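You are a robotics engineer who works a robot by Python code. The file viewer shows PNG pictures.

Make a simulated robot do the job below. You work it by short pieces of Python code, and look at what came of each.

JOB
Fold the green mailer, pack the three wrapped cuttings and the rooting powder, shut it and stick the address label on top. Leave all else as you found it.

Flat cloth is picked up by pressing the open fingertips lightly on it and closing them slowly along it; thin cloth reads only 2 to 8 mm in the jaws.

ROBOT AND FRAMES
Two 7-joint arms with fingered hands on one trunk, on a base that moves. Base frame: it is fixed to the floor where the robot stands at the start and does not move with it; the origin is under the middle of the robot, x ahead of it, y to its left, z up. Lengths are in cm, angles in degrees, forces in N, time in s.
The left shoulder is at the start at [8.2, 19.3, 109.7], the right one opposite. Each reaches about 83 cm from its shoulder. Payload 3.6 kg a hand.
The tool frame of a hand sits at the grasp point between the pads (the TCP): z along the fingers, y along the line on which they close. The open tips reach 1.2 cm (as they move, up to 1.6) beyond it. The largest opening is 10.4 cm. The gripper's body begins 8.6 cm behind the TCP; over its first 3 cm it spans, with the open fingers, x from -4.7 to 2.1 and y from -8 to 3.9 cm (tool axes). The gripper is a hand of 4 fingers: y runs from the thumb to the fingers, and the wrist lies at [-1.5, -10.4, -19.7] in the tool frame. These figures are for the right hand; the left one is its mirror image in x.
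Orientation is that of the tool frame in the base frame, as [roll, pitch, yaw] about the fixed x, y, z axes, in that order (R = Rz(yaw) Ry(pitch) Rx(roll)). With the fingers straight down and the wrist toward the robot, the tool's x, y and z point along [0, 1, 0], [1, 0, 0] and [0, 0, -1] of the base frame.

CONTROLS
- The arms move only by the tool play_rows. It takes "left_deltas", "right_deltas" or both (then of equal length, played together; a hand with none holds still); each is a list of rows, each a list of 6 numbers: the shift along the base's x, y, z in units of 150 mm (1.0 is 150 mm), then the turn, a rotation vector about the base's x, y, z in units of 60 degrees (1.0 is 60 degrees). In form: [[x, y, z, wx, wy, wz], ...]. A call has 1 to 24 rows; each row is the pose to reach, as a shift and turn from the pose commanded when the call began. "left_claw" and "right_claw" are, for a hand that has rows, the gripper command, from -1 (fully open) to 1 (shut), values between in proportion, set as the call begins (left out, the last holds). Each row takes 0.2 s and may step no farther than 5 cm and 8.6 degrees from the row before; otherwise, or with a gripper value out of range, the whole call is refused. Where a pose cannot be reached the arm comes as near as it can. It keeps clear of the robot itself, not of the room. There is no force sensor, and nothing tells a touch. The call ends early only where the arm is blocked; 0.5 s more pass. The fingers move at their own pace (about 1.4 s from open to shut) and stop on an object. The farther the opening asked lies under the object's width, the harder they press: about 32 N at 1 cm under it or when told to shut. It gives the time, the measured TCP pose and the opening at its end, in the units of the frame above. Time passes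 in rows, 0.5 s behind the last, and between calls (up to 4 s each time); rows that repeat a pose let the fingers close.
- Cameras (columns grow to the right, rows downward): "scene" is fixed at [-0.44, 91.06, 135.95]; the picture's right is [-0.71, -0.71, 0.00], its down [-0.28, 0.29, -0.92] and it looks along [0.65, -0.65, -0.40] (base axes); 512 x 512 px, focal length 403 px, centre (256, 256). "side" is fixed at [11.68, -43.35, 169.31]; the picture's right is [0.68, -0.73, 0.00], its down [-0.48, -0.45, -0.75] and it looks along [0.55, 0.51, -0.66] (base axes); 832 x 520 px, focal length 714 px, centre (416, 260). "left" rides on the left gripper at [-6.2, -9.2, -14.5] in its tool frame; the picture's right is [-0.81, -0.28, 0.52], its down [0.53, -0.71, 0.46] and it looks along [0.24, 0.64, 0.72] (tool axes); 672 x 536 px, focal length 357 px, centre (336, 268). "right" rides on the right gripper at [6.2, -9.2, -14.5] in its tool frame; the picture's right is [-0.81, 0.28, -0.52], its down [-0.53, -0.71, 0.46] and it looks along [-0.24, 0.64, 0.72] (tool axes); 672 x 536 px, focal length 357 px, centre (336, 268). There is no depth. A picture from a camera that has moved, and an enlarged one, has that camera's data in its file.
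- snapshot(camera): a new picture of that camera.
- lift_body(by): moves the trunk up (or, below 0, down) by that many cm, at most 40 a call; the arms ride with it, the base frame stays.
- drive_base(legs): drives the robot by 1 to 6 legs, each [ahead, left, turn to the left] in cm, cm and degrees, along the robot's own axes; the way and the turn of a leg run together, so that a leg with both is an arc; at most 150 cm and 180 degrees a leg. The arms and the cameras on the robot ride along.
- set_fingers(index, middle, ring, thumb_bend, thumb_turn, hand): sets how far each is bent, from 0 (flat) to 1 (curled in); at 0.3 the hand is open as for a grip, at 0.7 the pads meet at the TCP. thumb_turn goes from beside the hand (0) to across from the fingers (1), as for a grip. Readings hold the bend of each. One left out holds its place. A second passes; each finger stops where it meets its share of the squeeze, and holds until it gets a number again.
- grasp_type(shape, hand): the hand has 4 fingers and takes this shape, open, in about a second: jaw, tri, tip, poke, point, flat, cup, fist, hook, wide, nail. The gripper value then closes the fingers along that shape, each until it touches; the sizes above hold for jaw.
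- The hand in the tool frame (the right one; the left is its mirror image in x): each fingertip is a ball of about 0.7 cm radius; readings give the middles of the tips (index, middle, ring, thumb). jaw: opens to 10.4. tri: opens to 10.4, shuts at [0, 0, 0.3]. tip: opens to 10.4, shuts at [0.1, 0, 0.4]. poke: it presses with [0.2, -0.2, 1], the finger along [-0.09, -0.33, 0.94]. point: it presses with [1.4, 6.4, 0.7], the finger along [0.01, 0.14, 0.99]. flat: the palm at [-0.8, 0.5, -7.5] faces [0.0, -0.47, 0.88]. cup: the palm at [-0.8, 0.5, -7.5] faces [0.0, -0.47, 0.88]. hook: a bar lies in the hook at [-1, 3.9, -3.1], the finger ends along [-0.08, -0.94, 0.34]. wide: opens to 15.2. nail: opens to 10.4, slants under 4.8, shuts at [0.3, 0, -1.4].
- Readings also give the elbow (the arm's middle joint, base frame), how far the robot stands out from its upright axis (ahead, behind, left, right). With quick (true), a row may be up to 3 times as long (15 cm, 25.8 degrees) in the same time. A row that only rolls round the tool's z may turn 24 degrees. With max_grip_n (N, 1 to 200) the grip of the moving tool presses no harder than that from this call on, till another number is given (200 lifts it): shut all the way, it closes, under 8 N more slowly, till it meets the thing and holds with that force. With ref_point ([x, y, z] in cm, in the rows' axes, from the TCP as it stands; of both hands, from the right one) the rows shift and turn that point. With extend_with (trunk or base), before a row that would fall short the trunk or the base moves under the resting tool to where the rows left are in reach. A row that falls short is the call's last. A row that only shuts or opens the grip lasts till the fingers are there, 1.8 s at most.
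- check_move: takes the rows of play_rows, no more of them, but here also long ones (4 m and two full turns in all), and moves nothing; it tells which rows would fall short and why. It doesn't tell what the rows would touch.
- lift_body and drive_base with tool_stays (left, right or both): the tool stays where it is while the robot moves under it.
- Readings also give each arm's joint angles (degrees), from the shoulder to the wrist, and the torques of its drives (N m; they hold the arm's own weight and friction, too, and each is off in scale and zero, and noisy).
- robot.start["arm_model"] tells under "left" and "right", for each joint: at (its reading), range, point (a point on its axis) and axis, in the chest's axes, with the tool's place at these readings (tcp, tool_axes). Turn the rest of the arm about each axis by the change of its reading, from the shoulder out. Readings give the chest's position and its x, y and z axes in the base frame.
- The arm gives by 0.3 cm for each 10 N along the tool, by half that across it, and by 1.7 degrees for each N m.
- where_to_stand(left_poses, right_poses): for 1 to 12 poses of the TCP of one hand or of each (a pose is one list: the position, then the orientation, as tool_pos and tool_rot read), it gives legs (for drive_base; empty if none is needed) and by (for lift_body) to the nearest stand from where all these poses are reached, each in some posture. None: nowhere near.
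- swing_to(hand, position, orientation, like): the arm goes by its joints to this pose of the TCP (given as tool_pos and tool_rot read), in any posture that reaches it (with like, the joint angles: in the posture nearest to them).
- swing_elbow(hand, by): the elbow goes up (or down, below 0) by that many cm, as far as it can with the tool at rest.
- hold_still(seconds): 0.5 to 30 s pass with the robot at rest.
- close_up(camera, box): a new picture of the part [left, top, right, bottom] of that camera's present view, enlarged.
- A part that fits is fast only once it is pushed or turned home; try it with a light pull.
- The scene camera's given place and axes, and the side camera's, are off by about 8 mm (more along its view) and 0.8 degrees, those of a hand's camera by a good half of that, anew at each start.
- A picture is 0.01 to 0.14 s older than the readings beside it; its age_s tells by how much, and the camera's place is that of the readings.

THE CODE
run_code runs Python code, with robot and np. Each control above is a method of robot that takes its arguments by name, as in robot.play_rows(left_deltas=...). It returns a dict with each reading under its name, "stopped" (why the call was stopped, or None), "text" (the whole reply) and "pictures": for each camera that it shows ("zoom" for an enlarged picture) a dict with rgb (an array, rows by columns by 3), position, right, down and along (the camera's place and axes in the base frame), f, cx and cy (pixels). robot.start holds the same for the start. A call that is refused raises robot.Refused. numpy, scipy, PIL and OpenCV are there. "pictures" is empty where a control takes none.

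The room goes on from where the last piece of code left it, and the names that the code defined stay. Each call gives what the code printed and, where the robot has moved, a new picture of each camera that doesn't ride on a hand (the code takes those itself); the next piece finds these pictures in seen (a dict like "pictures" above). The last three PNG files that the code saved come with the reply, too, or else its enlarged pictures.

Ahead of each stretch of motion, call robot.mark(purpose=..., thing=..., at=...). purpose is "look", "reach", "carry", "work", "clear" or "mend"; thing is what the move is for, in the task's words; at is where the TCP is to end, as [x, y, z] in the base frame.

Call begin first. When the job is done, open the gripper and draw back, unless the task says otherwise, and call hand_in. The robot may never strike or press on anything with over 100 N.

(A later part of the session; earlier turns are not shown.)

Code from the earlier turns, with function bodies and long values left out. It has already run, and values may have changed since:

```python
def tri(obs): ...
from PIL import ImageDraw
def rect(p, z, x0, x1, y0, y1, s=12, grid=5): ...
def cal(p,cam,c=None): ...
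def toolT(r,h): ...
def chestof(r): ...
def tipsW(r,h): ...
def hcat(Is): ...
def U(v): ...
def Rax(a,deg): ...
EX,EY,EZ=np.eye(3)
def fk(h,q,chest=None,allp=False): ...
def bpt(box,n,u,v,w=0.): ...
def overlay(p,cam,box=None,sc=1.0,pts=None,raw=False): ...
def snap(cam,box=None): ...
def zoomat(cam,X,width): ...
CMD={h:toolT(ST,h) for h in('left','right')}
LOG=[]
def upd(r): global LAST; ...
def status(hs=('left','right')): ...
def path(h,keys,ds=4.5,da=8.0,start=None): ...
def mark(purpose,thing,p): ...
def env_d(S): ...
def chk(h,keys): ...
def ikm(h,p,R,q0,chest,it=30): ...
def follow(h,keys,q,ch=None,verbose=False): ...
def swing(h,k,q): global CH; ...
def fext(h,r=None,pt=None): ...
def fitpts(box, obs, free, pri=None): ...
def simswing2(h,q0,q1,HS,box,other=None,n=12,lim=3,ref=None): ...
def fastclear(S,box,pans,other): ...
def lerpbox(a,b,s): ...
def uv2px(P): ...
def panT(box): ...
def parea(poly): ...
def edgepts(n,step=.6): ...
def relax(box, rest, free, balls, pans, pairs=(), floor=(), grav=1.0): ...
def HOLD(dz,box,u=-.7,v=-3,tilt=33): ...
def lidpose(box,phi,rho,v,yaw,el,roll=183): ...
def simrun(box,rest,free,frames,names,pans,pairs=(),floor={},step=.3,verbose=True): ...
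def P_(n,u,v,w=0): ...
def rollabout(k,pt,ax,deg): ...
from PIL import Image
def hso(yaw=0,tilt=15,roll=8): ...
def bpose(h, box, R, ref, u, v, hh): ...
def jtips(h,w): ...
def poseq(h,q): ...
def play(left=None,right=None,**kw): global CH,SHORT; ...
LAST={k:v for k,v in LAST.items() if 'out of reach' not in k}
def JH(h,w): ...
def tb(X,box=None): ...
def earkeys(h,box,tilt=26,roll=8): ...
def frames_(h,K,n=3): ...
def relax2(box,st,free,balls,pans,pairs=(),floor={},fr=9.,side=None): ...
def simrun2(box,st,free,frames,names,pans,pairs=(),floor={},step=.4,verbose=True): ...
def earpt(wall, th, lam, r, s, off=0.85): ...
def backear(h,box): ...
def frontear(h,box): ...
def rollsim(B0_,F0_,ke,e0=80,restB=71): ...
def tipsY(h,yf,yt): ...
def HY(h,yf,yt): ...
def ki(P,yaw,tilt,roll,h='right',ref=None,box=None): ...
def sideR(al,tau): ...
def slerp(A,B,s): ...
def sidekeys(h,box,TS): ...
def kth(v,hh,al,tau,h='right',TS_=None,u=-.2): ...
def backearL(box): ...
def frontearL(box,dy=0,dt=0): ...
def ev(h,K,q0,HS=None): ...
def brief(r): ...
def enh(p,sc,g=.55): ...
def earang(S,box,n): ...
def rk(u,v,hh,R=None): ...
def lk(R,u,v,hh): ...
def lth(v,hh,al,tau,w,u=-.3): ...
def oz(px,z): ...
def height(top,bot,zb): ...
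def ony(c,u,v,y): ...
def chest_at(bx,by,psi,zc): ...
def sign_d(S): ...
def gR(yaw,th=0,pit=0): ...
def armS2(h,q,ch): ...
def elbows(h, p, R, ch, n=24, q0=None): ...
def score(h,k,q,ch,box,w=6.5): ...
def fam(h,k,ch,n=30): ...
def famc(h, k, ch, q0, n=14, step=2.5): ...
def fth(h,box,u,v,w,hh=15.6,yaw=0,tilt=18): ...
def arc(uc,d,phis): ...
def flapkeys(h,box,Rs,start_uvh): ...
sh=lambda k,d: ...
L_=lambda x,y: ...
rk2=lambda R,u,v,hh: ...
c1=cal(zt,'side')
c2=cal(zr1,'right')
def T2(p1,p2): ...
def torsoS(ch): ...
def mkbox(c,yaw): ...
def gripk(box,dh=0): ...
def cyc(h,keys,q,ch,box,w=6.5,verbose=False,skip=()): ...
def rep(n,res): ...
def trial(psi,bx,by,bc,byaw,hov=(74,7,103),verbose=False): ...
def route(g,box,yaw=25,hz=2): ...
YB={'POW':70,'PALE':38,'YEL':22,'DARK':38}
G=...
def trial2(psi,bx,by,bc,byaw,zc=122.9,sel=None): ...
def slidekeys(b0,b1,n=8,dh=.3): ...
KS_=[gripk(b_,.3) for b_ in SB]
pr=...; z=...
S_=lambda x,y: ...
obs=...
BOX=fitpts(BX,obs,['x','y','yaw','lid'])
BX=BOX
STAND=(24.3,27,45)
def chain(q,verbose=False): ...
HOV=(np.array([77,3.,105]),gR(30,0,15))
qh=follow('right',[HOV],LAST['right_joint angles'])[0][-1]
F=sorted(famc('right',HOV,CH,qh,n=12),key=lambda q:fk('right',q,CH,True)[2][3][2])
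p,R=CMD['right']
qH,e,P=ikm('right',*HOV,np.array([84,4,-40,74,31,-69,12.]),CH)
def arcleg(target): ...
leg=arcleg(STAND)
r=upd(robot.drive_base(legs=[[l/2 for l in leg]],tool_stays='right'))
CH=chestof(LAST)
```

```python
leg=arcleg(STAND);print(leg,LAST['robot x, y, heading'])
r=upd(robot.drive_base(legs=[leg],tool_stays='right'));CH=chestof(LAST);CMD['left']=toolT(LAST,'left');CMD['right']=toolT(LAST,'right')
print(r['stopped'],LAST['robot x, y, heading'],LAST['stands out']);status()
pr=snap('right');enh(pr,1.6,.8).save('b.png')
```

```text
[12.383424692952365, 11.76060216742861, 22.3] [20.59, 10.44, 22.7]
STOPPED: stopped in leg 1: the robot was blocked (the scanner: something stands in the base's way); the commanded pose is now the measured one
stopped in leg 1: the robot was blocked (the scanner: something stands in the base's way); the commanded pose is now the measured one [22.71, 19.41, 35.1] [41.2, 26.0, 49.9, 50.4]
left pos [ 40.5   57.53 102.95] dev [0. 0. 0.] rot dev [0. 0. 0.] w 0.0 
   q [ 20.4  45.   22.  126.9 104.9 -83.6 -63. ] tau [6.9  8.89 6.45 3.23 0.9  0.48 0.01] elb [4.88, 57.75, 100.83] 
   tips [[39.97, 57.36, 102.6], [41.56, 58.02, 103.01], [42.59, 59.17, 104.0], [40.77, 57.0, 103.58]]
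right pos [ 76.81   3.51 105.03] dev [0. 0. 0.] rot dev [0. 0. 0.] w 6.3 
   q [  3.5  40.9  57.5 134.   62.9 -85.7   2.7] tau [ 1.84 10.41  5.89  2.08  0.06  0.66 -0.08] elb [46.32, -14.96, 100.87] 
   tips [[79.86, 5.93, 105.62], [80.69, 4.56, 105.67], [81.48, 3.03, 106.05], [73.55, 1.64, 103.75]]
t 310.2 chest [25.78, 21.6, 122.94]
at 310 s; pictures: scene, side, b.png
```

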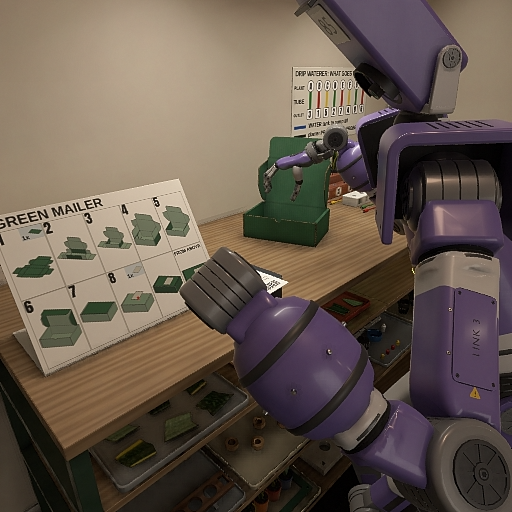

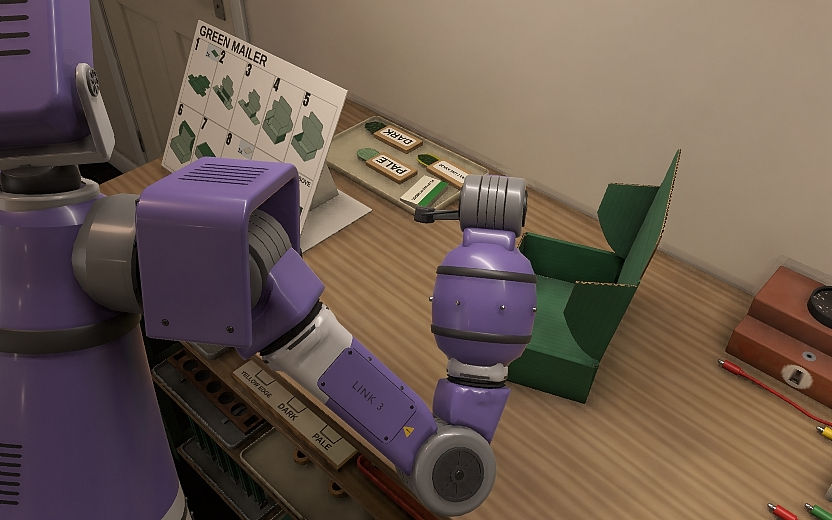

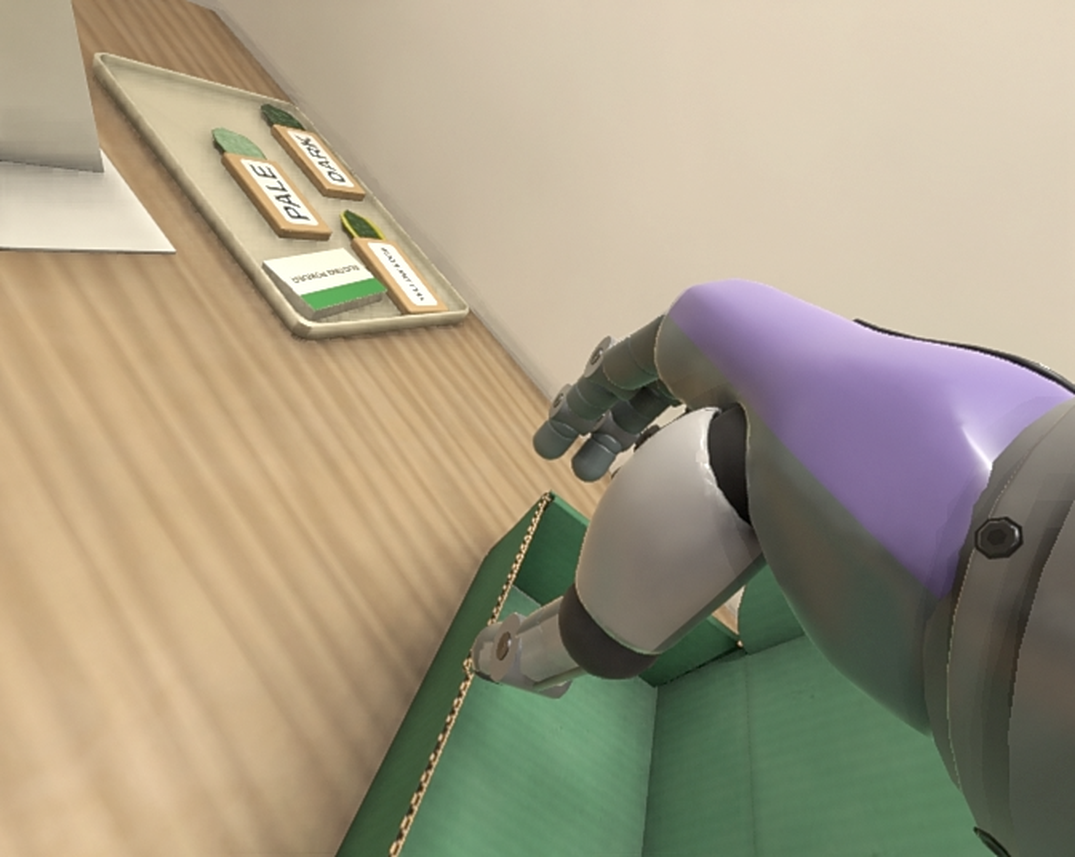

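```python
def chain2(q,st0,st1,Gs=None):
    mt=99
    for s in np.linspace(.2,1,5):
        ch=chest_at(*(np.array(st0)+(np.array(st1)-st0)*s),122.9);q,e,P=ikm('right',*CMD['right'],q,ch);mt=min(mt,env_d(armS2('right',q,ch))['table'].min())
    print('  after drive',q.round(0),round(e,1),P[3].round(0),'table %.1f'%mt,'shoulder',P[1].round(1))
    sk=('F','B','sL','sR','lid','wall')
    for n in G:
        K=route(G[n],BOX,YB[n])
        q=rep(n+' pick',cyc('right',K[3::-1] if n=='POW' else K[::-1],q,ch,BOX,skip=sk));q=rep(n+' put ',cyc('right',K[1:],q,ch,BOX,skip=sk))
for st in[(21.5,26,55),(21.6,27,45),(21.5,24,60)]:
    print(st);chain2(np.array(LAST['right_joint angles']),LAST['robot x, y, heading'],st)
```

```text
(21.5, 26, 55)
  after drive [ -9.  26. 101. 121.  75. -95. -21.] 0.0 [ 46.  -2. 100.] table 5.2 shoulder [ 40.6  19.7 122.1]
   POW pick [ 47.  61.  -1.  54.  88. -76. -82.]  | m21(j6) e0.0 tot119
   POW put  [-18.  26.  81. 100.  51. -73.  -5.] fR 1.5 | m30(j6) e0.0 tot126
   PALE pick [ 41.  48.   4.  79.  40. -62.  28.] fR 2.9 | m15(j6) e0.0 tot132
   PALE put  [-16.  27.  75. 108.  27. -82.  34.]  | m18(j6) e0.0 tot99
   YEL pick [ 54.  54.  -9.  62.  31. -66.  38.]  | m7(j6) e0.0 tot127
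   YEL put  [-17.  30.  70. 108.  20. -89.  55.]  | m9(j6) e0.0 tot118
   DARK pick [ 62.  53. -20.  57.  51. -51.  25.]  | m22(j6) e0.0 tot153
   DARK put  [-27.  30.  72. 108.  33. -76.  44.]  | m23(j4) e0.0 tot149
(21.6, 27, 45)
  after drive [ -5.  33.  87. 122.  73. -92. -17.] 0.0 [ 45.  -4. 100.] table 5.8 shoulder [ 39.3  17.5 122.1]
   POW pick [ 68.  50. -16.  47.  80. -79. -84.]  | m24(j4) e0.0 tot120
   POW put  [-14.  35.  69. 101.  50. -72.   0.] fR 1.5 | m31(j4) e0.0 tot129
   PALE pick [ 57.  41. -11.  72.  38. -61.  26.] fR 2.9 | m15(j6) e0.0 tot136
   PALE put  [-12.  36.  61. 108.  27. -82.  41.]  | m19(j6) e0.0 tot105
   YEL pick [ 70.  43. -20.  54.  26. -65.  35.]  | m7(j6) e0.0 tot134
   YEL put  [-13.  41.  56. 107.  21. -89.  61.]  | m10(j6) e0.0 tot126
   DARK pick [ 75.  39. -28.  47.  47. -51.  19.]  | m22(j6) e0.0 tot166
   DARK put  [ 49. 118. -84. 108.  37. -32. 119.]  | m15(j2) e0.0 tot153
(21.5, 24, 60)
  after drive [-10.  23. 106. 122.  75. -96. -20.] 0.0 [ 46.  -2. 100.] table 4.9 shoulder [ 41.1  19.4 122.1]
   POW pick [ 36.  63.   9.  57.  90. -75. -80.]  | m21(j6) e0.0 tot116
   POW put  [-17.  22.  86. 101.  50. -75.  -6.] fR 1.5 | m28(j6) e0.0 tot121
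   PALE pick [ 36.  47.  14.  80.  37. -64.  27.] fR 2.9 | m13(j6) e0.0 tot128
   PALE put  [-14.  22.  80. 109.  25. -84.  31.]  | m15(j6) e0.0 tot94
   YEL pick [ 47.  55.   2.  64.  29. -67.  38.]  | m4(j6) e0.0 tot125
   YEL put  [-15.  25.  75. 109.  17. -91.  51.]  | m7(j6) e0.0 tot112
   DARK pick [ 55.  55. -11.  58.  49. -52.  26.]  | m19(j6) e0.0 tot143
   DARK put  [-27.  25.  76. 109.  32. -77.  43.]  | m22(j4) e0.0 tot135
at 310 s; pictures: none, as the robot has not moved
```

```python
STAND=(21.4,25.5,55);leg=arcleg(STAND);print(leg)
r=upd(robot.drive_base(legs=[leg],tool_stays='right'));CH=chestof(LAST);CMD['left']=toolT(LAST,'left');CMD['right']=toolT(LAST,'right')
print(r['stopped'],LAST['robot x, y, heading'],LAST['stands out']);status()
zr2=zoomat('right',(98,40,89.5),34);enh(zr2,1.8,.8).save('b.png')
```

```text
[3.401607207178304, 5.256017195214626, 19.9]
None [21.43, 25.4, 54.2] [40.2, 26.0, 49.9, 63.5]
left pos [ 25.41  67.39 103.16] dev [0. 0. 0.] rot dev [0. 0. 0.] w 0.0 
   q [ 20.4  45.   21.9 126.9 104.8 -83.6 -63.1] tau [7.32 9.48 6.33 3.28 0.86 0.48 0.02] elb [-8.44, 55.8, 100.71] 
   tips [[24.97, 67.05, 102.82], [26.25, 68.21, 103.22], [26.83, 69.64, 104.21], [25.84, 66.99, 103.79]]
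right pos [ 76.71   3.17 105.1 ] dev [0. 0. 0.] rot dev [0. 0. 0.] w 6.3 
   q [ -8.7  26.4  99.6 121.6  74.8 -95.  -20.2] tau [-4.41  9.93  4.87  2.73  0.32  0.63 -0.05] elb [45.36, -2.32, 99.45] 
   tips [[79.76, 5.59, 105.7], [80.59, 4.22, 105.76], [81.38, 2.7, 106.14], [73.46, 1.29, 103.81]]
t 313.7 chest [23.65, 28.34, 122.98]
at 314 s; pictures: scene, side, b.png
```

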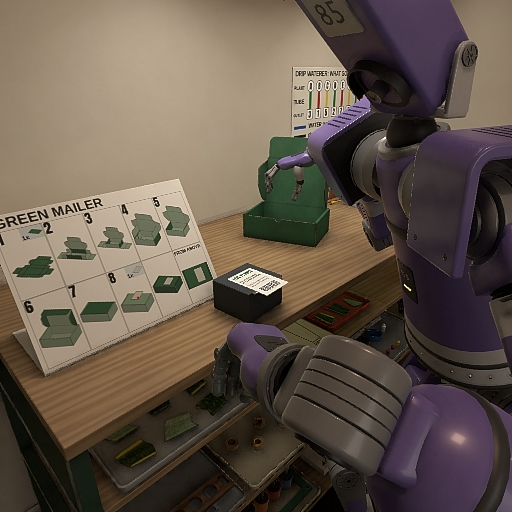

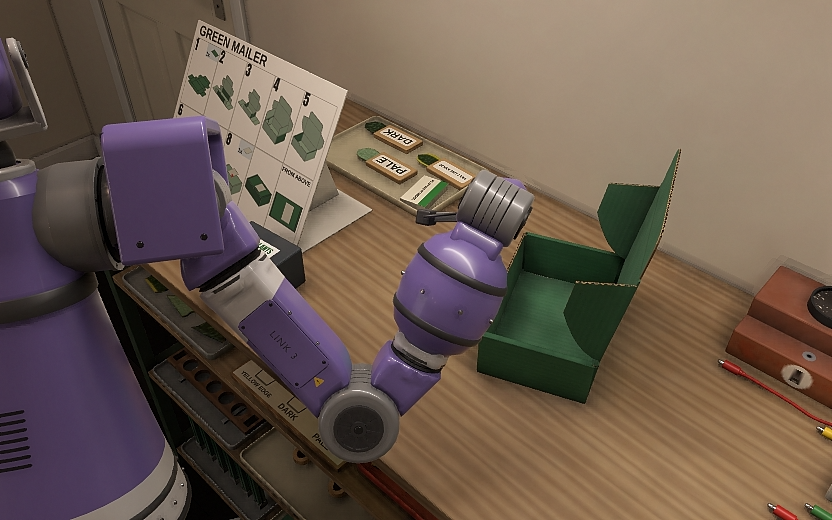

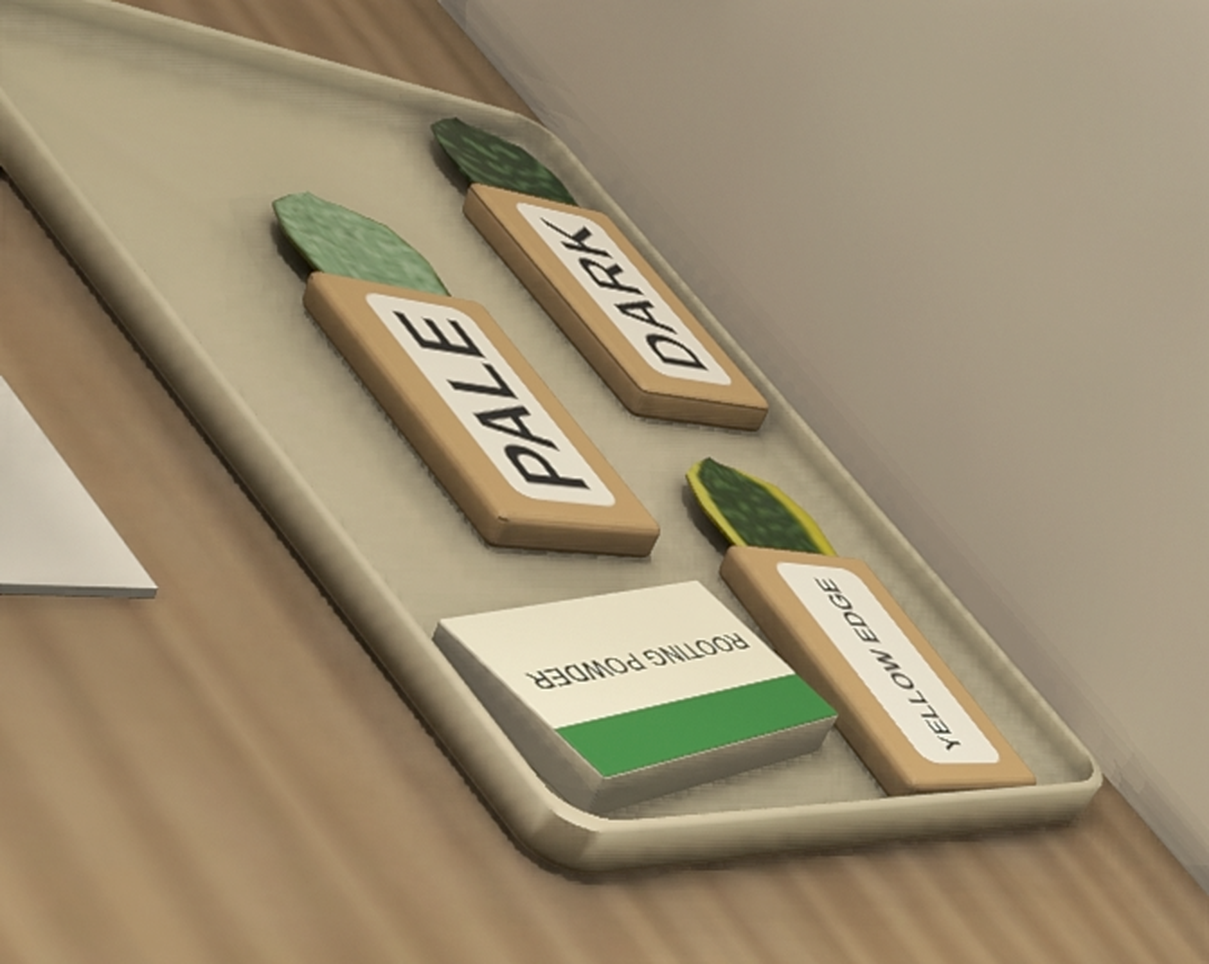

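```python
c3=cal(zr2,'right')
PT3={'POW near+y':((681,680),(561,685),(440,621)),'POW far+y':((847,522),(692,435),(697,581)),'POW far-y':((1009,578),(832,366),(836,714)),'POW near-y':((850,738),(710,618),(603,777)),'POW far-y bot':((1009,607),(866,394),(822,748)),
'PALE D':((448,428),(368,633),(312,272)),'PALE B':((798,492),(655,444),(659,527)),'PALE C':((678,558),(562,586),(495,520)),'PALE Cb':((680,584),(585,609),(490,545)),'PALE A':((567,364),None,(477,298)),
'DARK D':((501,237),(412,451),(473,183)),'DARK B':((835,292),(672,270),(768,407)),'DARK C':((722,353),(592,392),(640,391)),'DARK Cb':((724,378),(612,412),(635,415)),'DARK A':((608,180),None,(606,211)),
'YEL D':((861,465),(706,384),(731,545)),'YEL A':((972,402),(790,257),(863,559)),'YEL B':((1217,537),None,(1036,783)),'YEL C':((1097,606),None,(907,789)),'foot':((493,762),(449,897),(157,590))}
for n,(a,b_,c_) in PT3.items():
    o=[(c1,a[0]/1.7,a[1]/1.7),(c3,c_[0]/1.8,c_[1]/1.8)];X,e=tri(o);s='%-14s side+new %s %s'%(n,X.round(2),e)
    if b_: X,e=tri([(c2,b_[0]/1.8,b_[1]/1.8),o[1]]);s+='  hand+hand %s %s'%(X.round(2),e)
    print(s)
pr=snap('right');overlay(pr,'right',BOX,1.3).save('b.png')
z=zoomat('scene',CMD['right'][0],30);overlay(z,'scene',BOX,1.5,tipsW(LAST,'right')).save('a.png')
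```

```text
POW near+y     side+new [88.16 32.59 90.87] [0.08, 0.08]  hand+hand [89.16 33.46 90.27] [0.21, 0.21]
POW far+y      side+new [96.81 34.52 90.76] [0.05, 0.05]  hand+hand [97.86 35.38 90.24] [0.25, 0.25]
POW far-y      side+new [98.42 29.82 90.29] [0.09, 0.09]  hand+hand [98.93 30.17 90.21] [0.23, 0.23]
POW near-y     side+new [86.85 25.19 93.29] [0.02, 0.02]  hand+hand [90.27 28.3  90.2 ] [0.18, 0.18]
POW far-y bot  side+new [99.14 30.32 88.63] [0.02, 0.02]  hand+hand [98.94 30.04 89.08] [0.22, 0.22]
PALE D         side+new [93.05 47.   90.2 ] [0.01, 0.01]  hand+hand [93.52 47.33 90.17] [0.3, 0.3]
PALE B         side+new [96.62 36.26 91.07] [0.05, 0.05]  hand+hand [98.45 37.95 89.96] [0.25, 0.25]
PALE C         side+new [93.01 37.59 89.95] [0.08, 0.08]  hand+hand [93.38 37.82 89.92] [0.3, 0.3]
PALE Cb        side+new [92.59 37.04 89.58] [0.01, 0.01]  hand+hand [93.32 37.71 89.16] [0.2, 0.2]
PALE A         side+new [97.3  46.31 90.72] [0.03, 0.03]
DARK D         side+new [101.69  53.68  90.13] [0.03, 0.03]  hand+hand [102.16  54.05  90.13] [0.29, 0.29]
DARK B         side+new [106.25  43.77  90.23] [0.08, 0.08]  hand+hand [107.13  44.5   90.02] [0.32, 0.32]
DARK C         side+new [101.94  44.4   89.77] [0.05, 0.05]  hand+hand [102.24  44.54  89.88] [0.3, 0.3]
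DARK Cb        side+new [101.66  43.99  89.21] [0.01, 0.01]  hand+hand [102.02  44.18  89.23] [0.22, 0.22]
DARK A         side+new [106.15  53.34  90.4 ] [0.01, 0.01]
YEL D          side+new [99.73 36.69 90.29] [0.07, 0.07]  hand+hand [100.58  37.4   89.94] [0.24, 0.24]
YEL A          side+new [104.4   36.4   90.37] [0.01, 0.01]  hand+hand [105.12  36.83  90.2 ] [0.24, 0.24]
YEL B          side+new [104.84  27.42  89.59] [0.08, 0.08]
YEL C          side+new [100.57  28.25  88.94] [0.03, 0.03]
foot           side+new [84.34 36.21 88.4 ] [0.11, 0.11]  hand+hand [84.49 36.13 88.64] [0.17, 0.17]
at 314 s; pictures: b.png, a.png
```

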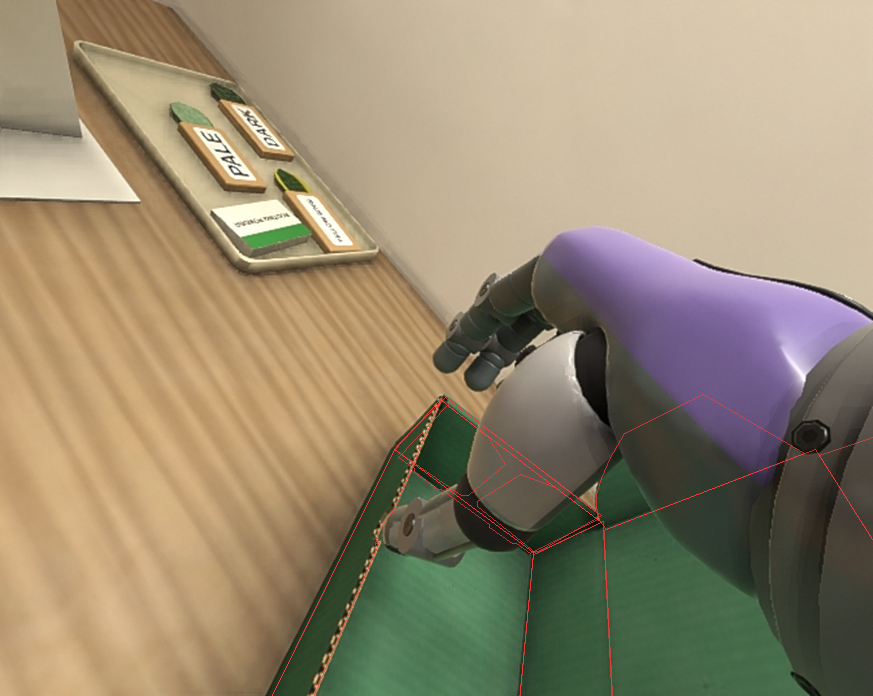

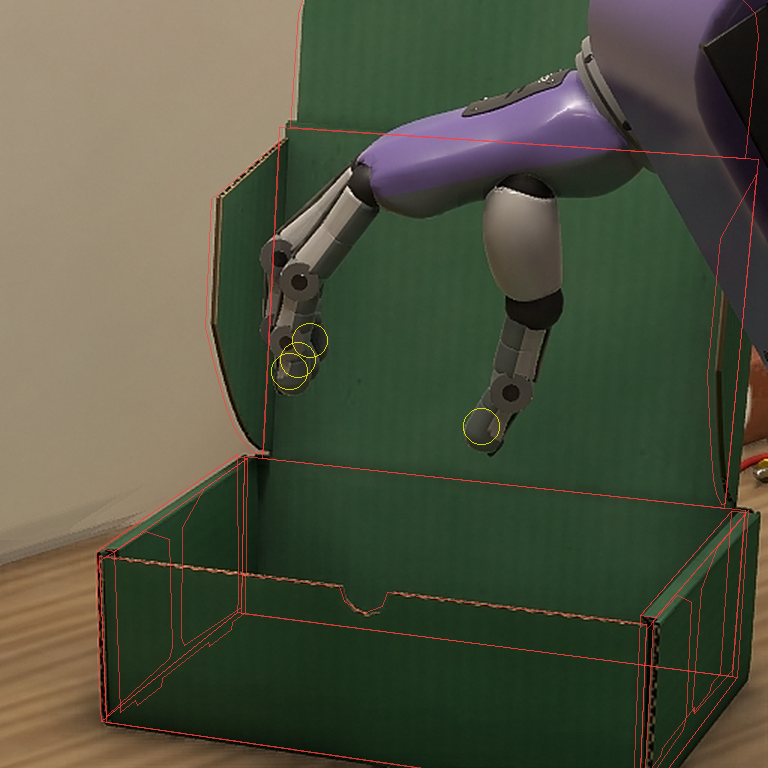

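```python
Rpw=gR(101.5,0)@Rax(EY,-8);Ppw=np.array([94.6,32.1,90.0]);R_h=CMD['right'][1]
KR=[(np.array([87,18,101.]),slerp(R_h,Rpw,.5)),(np.array([93,28.5,96.5]),slerp(R_h,Rpw,.9)),(Ppw+[0,0,3.6],Rpw)]
q=rep('to powder',cyc('right',KR+[(Ppw,Rpw)],np.array(LAST['right_joint angles']),CH,BOX,verbose=True));print(chk('right',KR+[(Ppw,Rpw)]))
mark('reach','rooting powder',Ppw)
rows=path('right',KR,ds=4.2);n1=len(path('right',KR[:1],ds=4.2))
r=play(right=rows);status(('right',))
pr=snap('right');zr3=zoomat('right',(95,33,90),20);hcat([enh(pr,1.2,.8),enh(zr3,1.2,.8)]).save('b.png')
zs=zoomat('side',(96,34,91),26);overlay(zs,'side',None,1.5,tipsW(LAST,'right')).save('a.png')
```

```text
[ 87.  18. 101.] [ -0.  48.  65. 101.  78. -85. -40.] elb [ 57.  -1. 104.] e 0.0 sign 16.3
    [93. 28. 96.] [ 31.  68.  13.  70.  94. -77. -67.] elb [ 67.   5. 112.] e 0.0 sign 10.6
    [95. 32. 94.] [ 54.  63.  -7.  56.  89. -81. -78.] elb [ 69.  11. 111.] e 0.0 sign 9.1
    [95. 32. 90.] [ 53.  60.  -7.  52.  89. -78. -82.] elb [ 68.  11. 110.] e 0.0 sign 8.0
   to powder [ 53.  60.  -7.  52.  89. -78. -82.]  | m22(j6) e0.0 tot114
every row is in reach
right pos [94.48 32.14 93.5 ] dev [-0.12  0.04 -0.1 ] rot dev [-0.08 -0.12 -0.01] w 6.3 
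   q [ 53.5  61.8  -3.2  56.1  86.8 -82.3 -77.6] tau [ 8.54 13.82  7.45  3.14  0.64  0.28 -0.06] elb [68.45, 10.96, 110.41] 
   tips [[93.26, 35.85, 92.99], [94.8, 36.19, 93.27], [96.41, 36.52, 93.91], [95.26, 28.26, 93.24]]
t 316.4 chest [23.66, 28.59, 122.86]
at 316 s; pictures: scene, side, b.png, a.png
```

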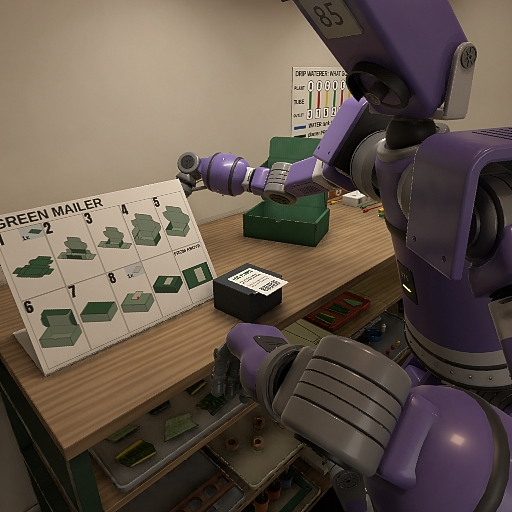

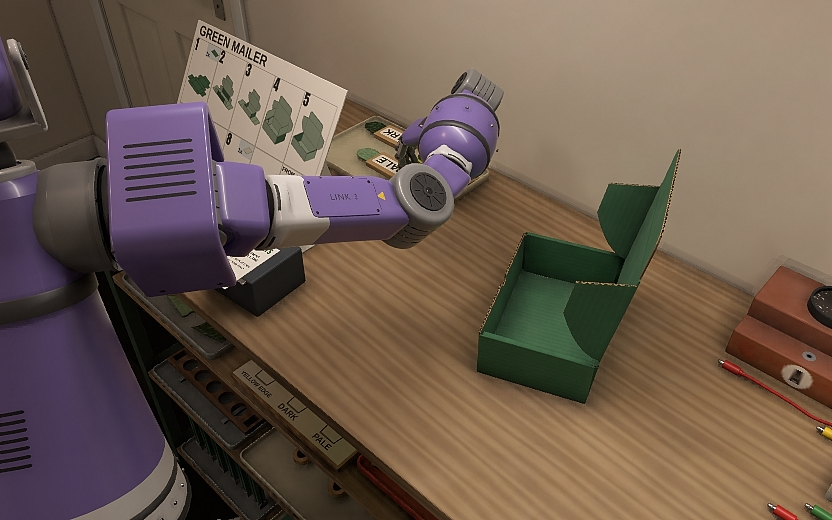

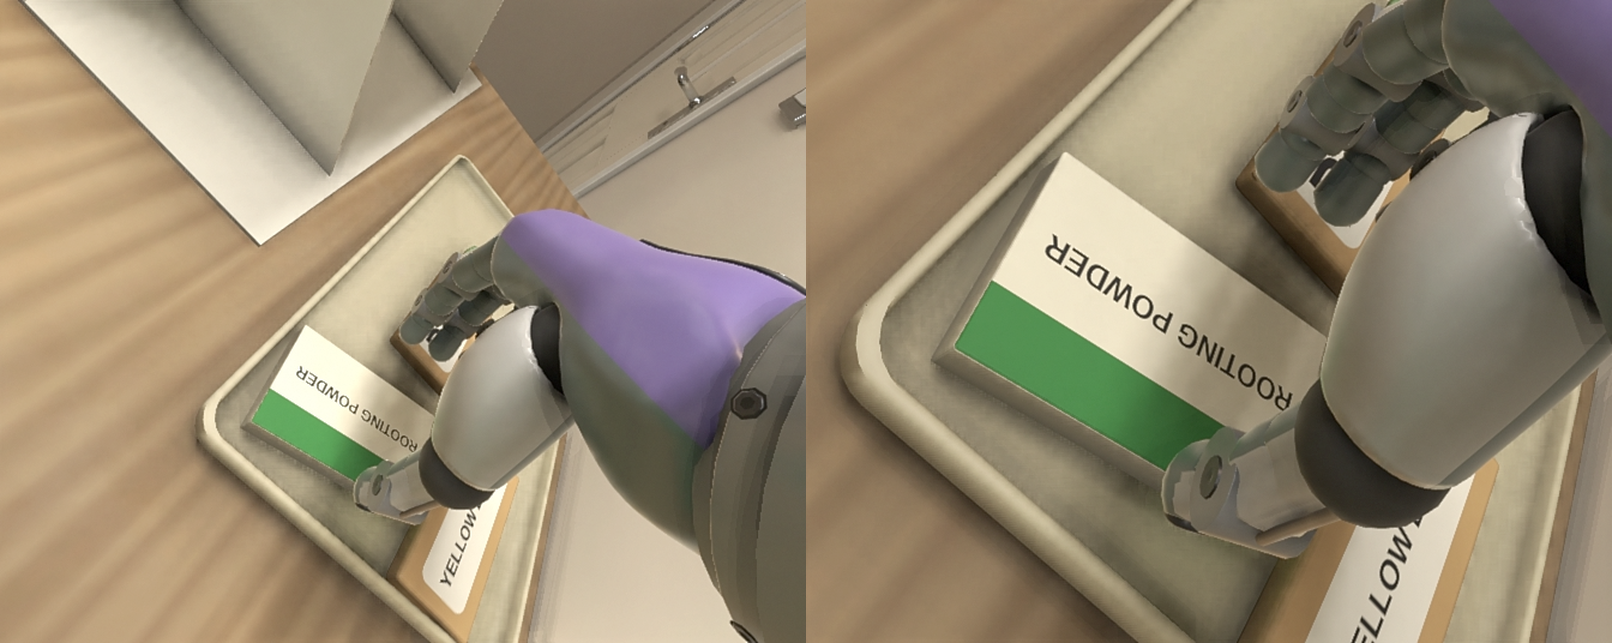

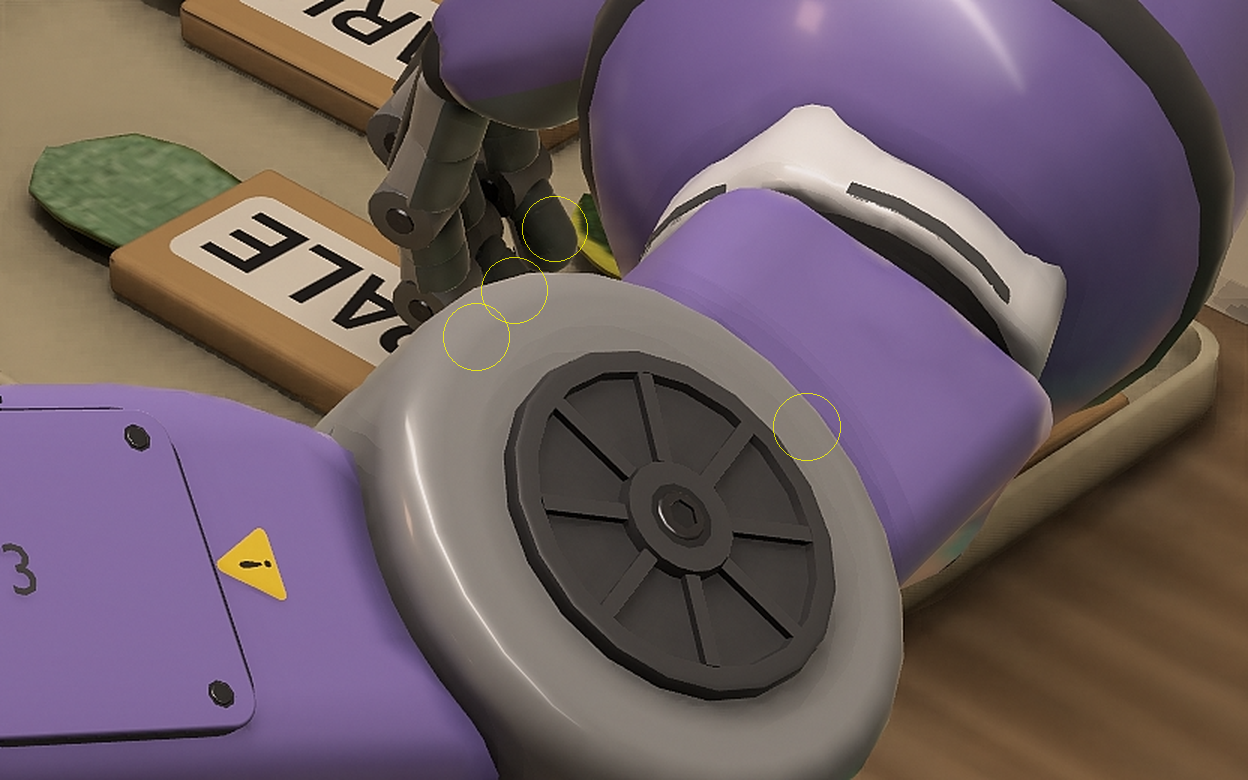

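```python
c4=cal(zr3,'right');Z=lambda x,y:((x-806)/1.2,y/1.2)
for n,p4,p3,p1 in[('near+y',Z(1066,151),(440,621),(681,680)),('near-y',Z(956,349),(603,777),(850,738)),('near-y bot',Z(934,361),(592,808),(851,768)),('PALE C',Z(1247,168),(495,520),(678,558)),('PALE Cb',Z(1236,186),(490,545),(680,584)),('rim corner top',Z(862,335),(555,808),None)]:
    print(n,tri([(c4,*p4),(c3,p3[0]/1.8,p3[1]/1.8)]), tri([(c4,*p4),(c1,p1[0]/1.7,p1[1]/1.7)]) if p1 else '')
def mapimg(p,cam,z,x0,x1,y0,y1,s=40,pts=()):
    I=Image.fromarray(rect(cal(p,cam),z,x0,x1,y0,y1,s));d=ImageDraw.Draw(I,'RGBA')
    for x in range(int(np.ceil(x0)),int(x1)+1):
        d.line([(0,(x1-x)*s),(I.width,(x1-x)*s)],fill=(0,255,255,90 if x%5==0 else 30));d.text((2,(x1-x)*s),str(x),fill=(0,0,255))
    for y in range(int(np.ceil(y0)),int(y1)+1):
        d.line([((y1-y)*s,0),((y1-y)*s,I.height)],fill=(0,255,255,90 if y%5==0 else 30));d.text(((y1-y)*s+2,2),str(y),fill=(0,0,255))
    for X in pts:
        u,v=(y1-X[1])*s,(x1-X[0])*s;d.ellipse([u-.7*s,v-.7*s,u+.7*s,v+.7*s],outline=(255,0,0,255))
    return I
tp=tipsW(LAST,'right')
hcat([mapimg(zr3,'right',90.15,86,104,24,40,pts=tp),mapimg(zr2,'right',90.15,86,104,24,40,pts=tp)]).save('a.png')
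```

```text
near+y (array([89.5 , 33.96, 89.62]), [0.11, 0.11]) (array([89.56, 34.05, 89.32]), [0.0, 0.0])
near-y (array([90.66, 28.6 , 89.61]), [0.16, 0.16]) (array([90.74, 28.62, 89.39]), [0.08, 0.08])
near-y bot (array([90.6 , 28.45, 88.78]), [0.17, 0.17]) (array([90.68, 28.51, 88.45]), [0.1, 0.1])
PALE C (array([93.66, 38.34, 89.25]), [0.09, 0.09]) (array([93.61, 38.08, 89.45]), [0.03, 0.03])
PALE Cb (array([93.99, 38.49, 88.26]), [0.15, 0.15]) (array([94.06, 38.47, 88.13]), [0.03, 0.03])
rim corner top (array([89.05, 27.76, 89.44]), [0.3, 0.3])
at 316 s; pictures: a.png
```

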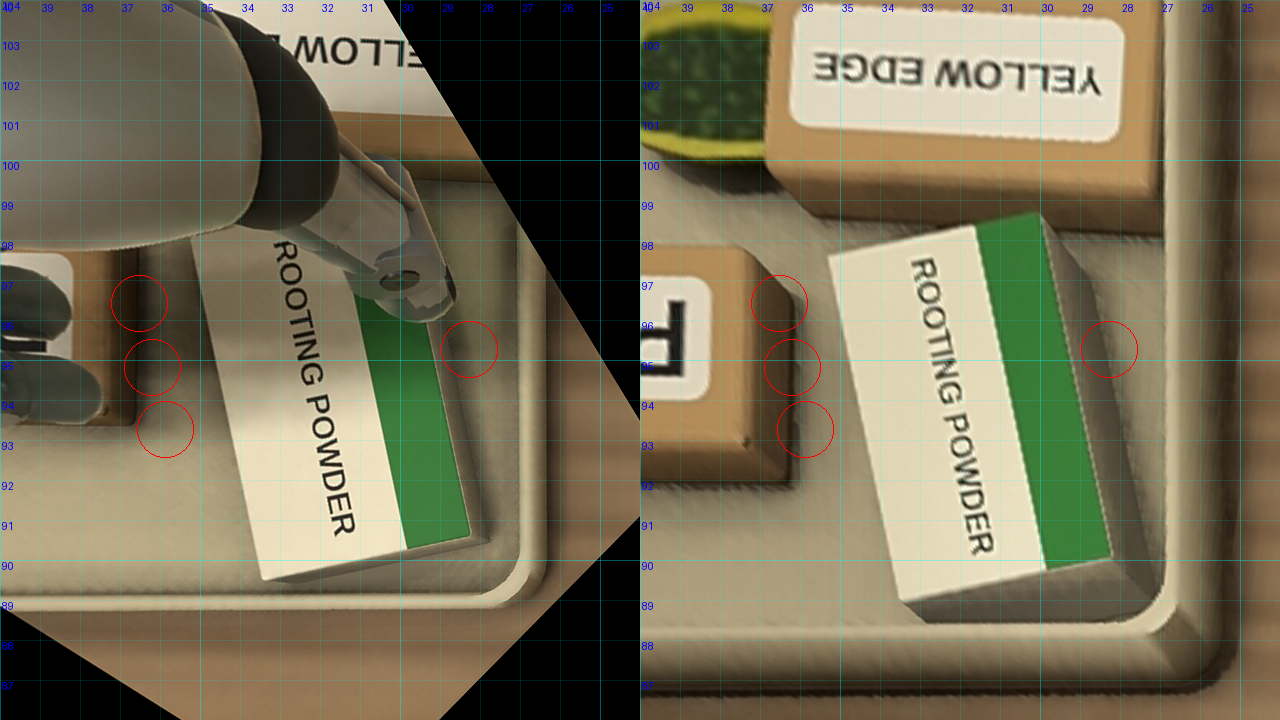

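```python
Rpw=gR(102,0,2)@Rax(EY,-3);Ppw=np.array([94.5,32.25,89.5]);F0=fext('right')[0]
print(chk('right',[(Ppw,Rpw)]),(Ppw+np.array(LAST['right_fingertips'])@Rpw.T).round(2))
r=play(right=path('right',[(Ppw+[0,0,1.6],Rpw),(Ppw,Rpw,2)]))
print(fext('right')[0]-F0,tipsW(LAST,'right').round(2),LAST['right_tool_pos'],LAST['right_joint angles'])
zr4=zoomat('right',(94,32,89.5),16);enh(zr4,1.5,.8).save('b.png')
```

```text
every row is in reach [[93.2  35.96 89.18]
 [94.76 36.31 89.31]
 [96.41 36.65 89.8 ]
 [95.29 28.38 89.1 ]]
[-0.08 -1.17  9.05] [[93.27 36.15 89.52]
 [94.83 36.5  89.66]
 [96.48 36.83 90.15]
 [95.32 28.56 89.5 ]] [94.55, 32.44, 89.87] [62.6, 56.9, -7.6, 40.5, 84.6, -84.9, -85.6]
at 317 s; pictures: scene, side, b.png
```

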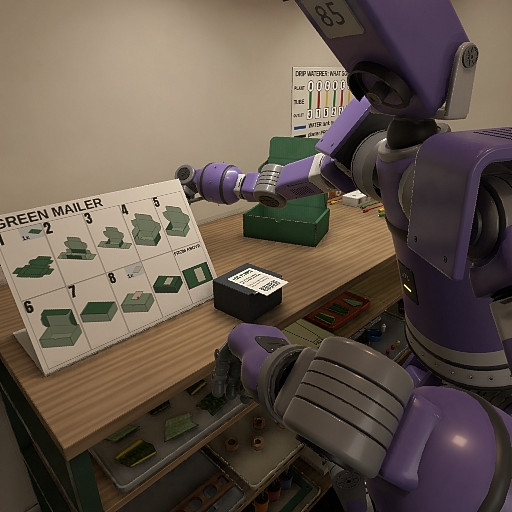

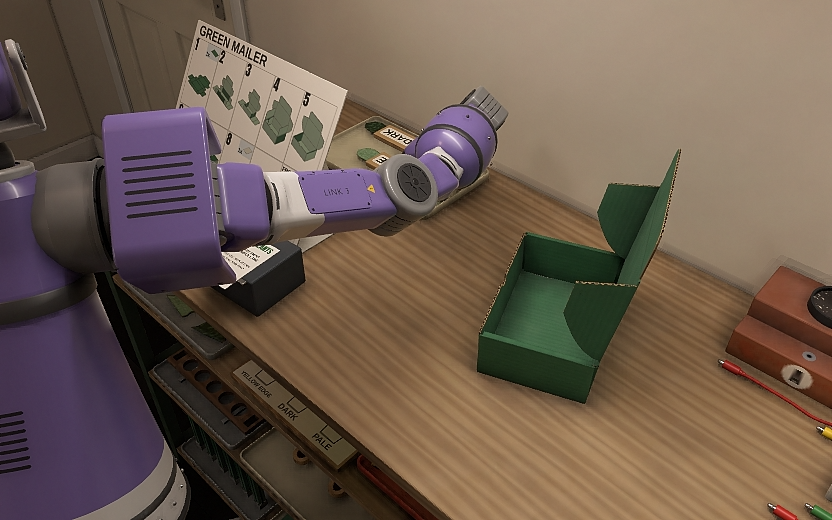

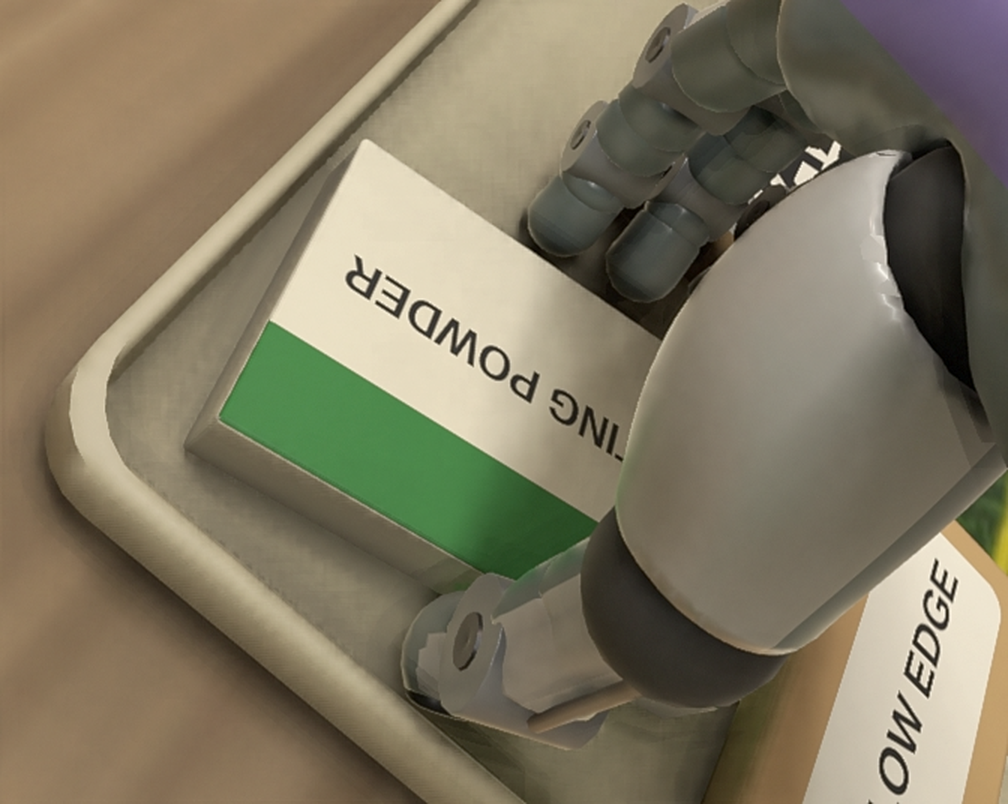

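```python
c5=cal(zr4,'right')
for n,p4,p5,p3,p1 in[('near+y',Z(1066,151),(365,140),(440,621),(681,680)),('near-y',Z(956,349),(220,417),(603,777),(850,738)),('near-y bot',Z(934,361),(187,447),(592,808),(851,768)),('green',Z(990,281),(268,321),(557,728),(798,721))]:
    o5=(c5,p5[0]/1.5,p5[1]/1.5)
    print(n,tri([(c4,*p4),o5]),tri([o5,(c3,p3[0]/1.8,p3[1]/1.8)]),tri([o5,(c1,p1[0]/1.7,p1[1]/1.7)]))
print(LAST['right_fingertips'],LOG[-2]['right_fingertips'])
tp=tipsW(LAST,'right')
for nm,pt in zip(('idx','mid','th','between'),(tp[0],tp[1],tp[3],(tp[0]+tp[3])/2)):
    F,res=fext('right',LAST,pt);Fo,ro=fext('right',LOG[-2],pt+[0,0,3.6]);print(nm,(F-Fo).round(1),(res-ro).round(2))
```

```text
near+y (array([89.52, 33.56, 90.02]), [0.01, 0.01]) (array([89.52, 34.04, 89.59]), [0.07, 0.07]) (array([89.54, 34.07, 89.38]), [0.05, 0.05])
near-y (array([90.55, 27.9 , 91.  ]), [0.01, 0.01]) (array([90.65, 28.71, 89.58]), [0.08, 0.08]) (array([90.7 , 28.71, 89.4 ]), [0.01, 0.01])
near-y bot (array([90.6 , 28.03, 89.51]), [0.02, 0.02]) (array([90.63, 28.54, 88.71]), [0.12, 0.12]) (array([90.69, 28.59, 88.41]), [0.04, 0.04])
green (array([90.23, 29.59, 90.56]), [0.03, 0.03]) (array([90.28, 30.21, 89.74]), [0.09, 0.09]) (array([90.33, 30.32, 89.38]), [0.01, 0.01])
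[[0.52, 3.88, 0.43], [-1.08, 3.91, 0.38], [-2.79, 3.91, -0.02], [0.05, -3.96, 0.26]] [[0.52, 3.88, 0.43], [-1.08, 3.91, 0.38], [-2.79, 3.91, -0.02], [0.05, -3.96, 0.26]]
idx [ 0.3 -1.9  8.3] [ 0.08  0.72 -1.03 -0.44  0.22  0.06 -0.04]
mid [-0.2 -2.   8.3] [ 0.05  0.71 -1.04 -0.39  0.22  0.05 -0.1 ]
th [-0.4 -0.3  9.7] [ 0.5   0.47 -1.32  0.15  0.02  0.   -0.01]
between [-0.  -1.2  9. ] [ 0.31  0.65 -1.15 -0.15  0.13  0.03 -0.03]
at 317 s; pictures: none, as the robot has not moved
```

```python
r=play(right=[(Ppw+[0,0,.12],Rpw)]*3,right_claw=1.0,max_grip_n=10)
print(LAST['t'],LAST['right_grip_width'],fext('right')[0]-F0,tipsW(LAST,'right').round(2),LAST['right_tool_pos'])
zr4=zoomat('right',(94,32,89.5),16);enh(zr4,1.5,.8).save('b.png')
```

```text
318.5 5.02 [ 0.35 -1.98  6.84] [[93.38 34.93 89.47]
 [95.04 35.26 89.55]
 [96.8  35.42 89.88]
 [95.34 28.36 89.43]] [94.56, 32.24, 89.79]
at 318 s; pictures: scene, side, b.png
```

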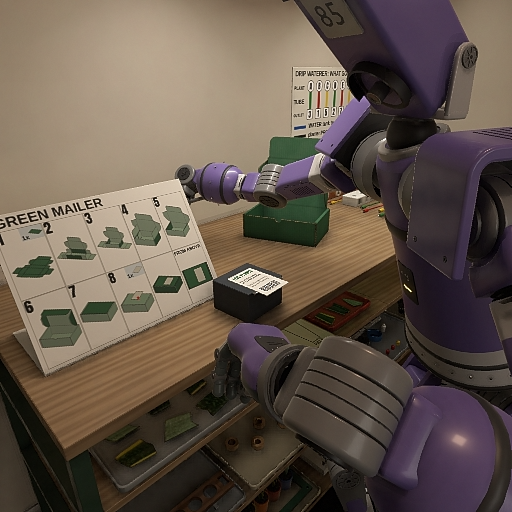

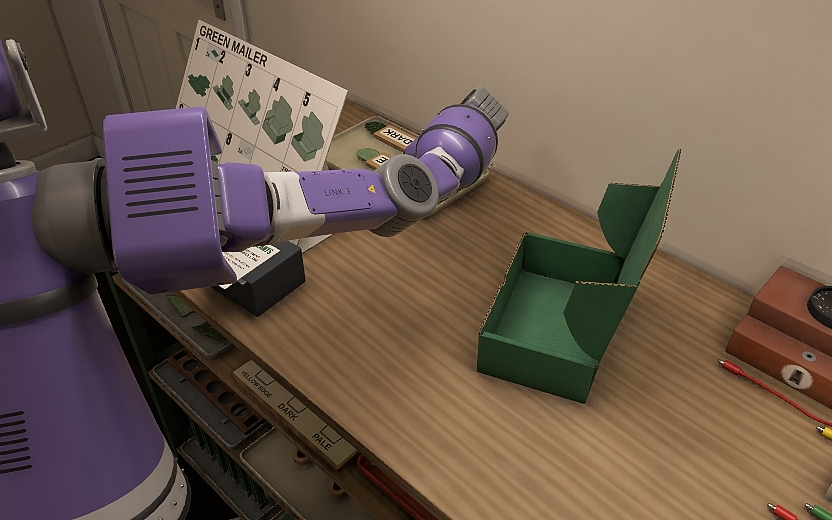

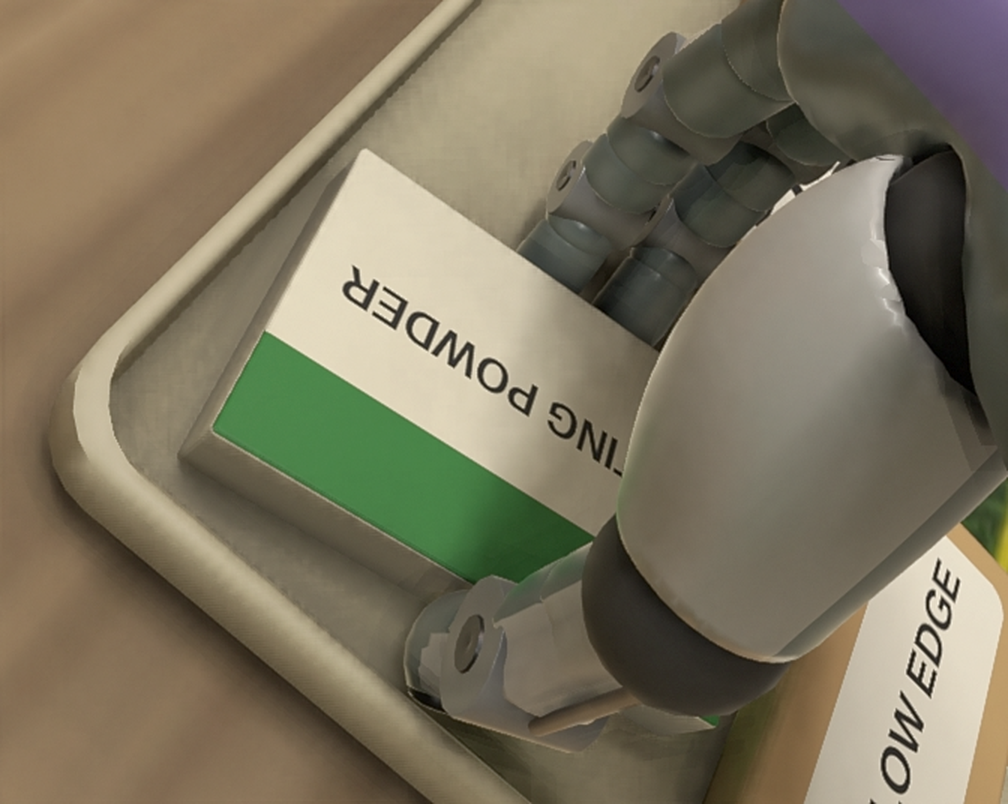

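```python
Bp=lambda u,v,hh:bpt(BOX,'base',u,v,hh-.1)
Rb=gR(BOX['yaw']+62,0,2)@Rax(EY,-3)
KR=[(Ppw+[0,.1,1.2],Rpw),(Ppw+[-.2,-.2,4],Rpw),(np.array([91,21,97.5]),slerp(Rpw,Rb,.35)),(Bp(-12,1,11.3),slerp(Rpw,Rb,.75)),(Bp(-1.5,-.6,11),Rb),(Bp(.3,-.8,7),Rb)]
q=rep('carry',cyc('right',KR+[(Bp(.3,-.8,1.4),Rb)],np.array(LAST['right_joint angles']),CH,BOX,5.2,verbose=True));print(chk('right',KR))
mark('carry','rooting powder',Bp(.3,-.8,1.4))
r=play(right=path('right',KR[:2],ds=2.0))
print(LAST['right_grip_width'],fext('right')[0]-F0)
zr4=zoomat('right',(94,32,93),18);enh(zr4,1.2,.8).save('b.png')
```

```text
[94. 32. 91.] [ 63.  57.  -7.  41.  85. -86. -85.] elb [ 69.  14. 111.] e 0.0 sign 8.2
    [94. 32. 94.] [ 62.  60.  -6.  46.  86. -88. -81.] elb [ 69.  13. 111.] e 0.0 sign 8.9
    [91. 21. 98.] [ -3.  62.  50.  88.  82. -73. -35.] elb [ 61.  -1. 110.] e 0.0 sign 15.8
    [79.  6. 99.] [-21.  30.  83. 124.  60. -86.  -0.] elb [ 45.  -6. 103.] e 0.0 sign 27.5
    [81. -5. 99.] [-21.  31.  87. 114.  46. -87.  12.] elb [ 45.  -6. 104.] e 0.0 sign 31.9
    [82. -6. 95.] [-19.  28.  84. 109.  44. -80.   8.] elb [ 44.  -5. 102.] e 0.0 sign 33.3
    [82. -6. 89.] [-17.  24.  78. 105.  41. -72.   5.] elb [ 43.  -4. 101.] e 0.0 sign 33.1
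   carry [-17.  24.  78. 105.  41. -72.   5.] F 1.9 B 2.5 fR 2.7 lid 2.8 | m20(j4) e0.0 tot142
every row is in reach
4.73 [ 0.54 -0.58  0.74]
at 320 s; pictures: scene, side, b.png
```

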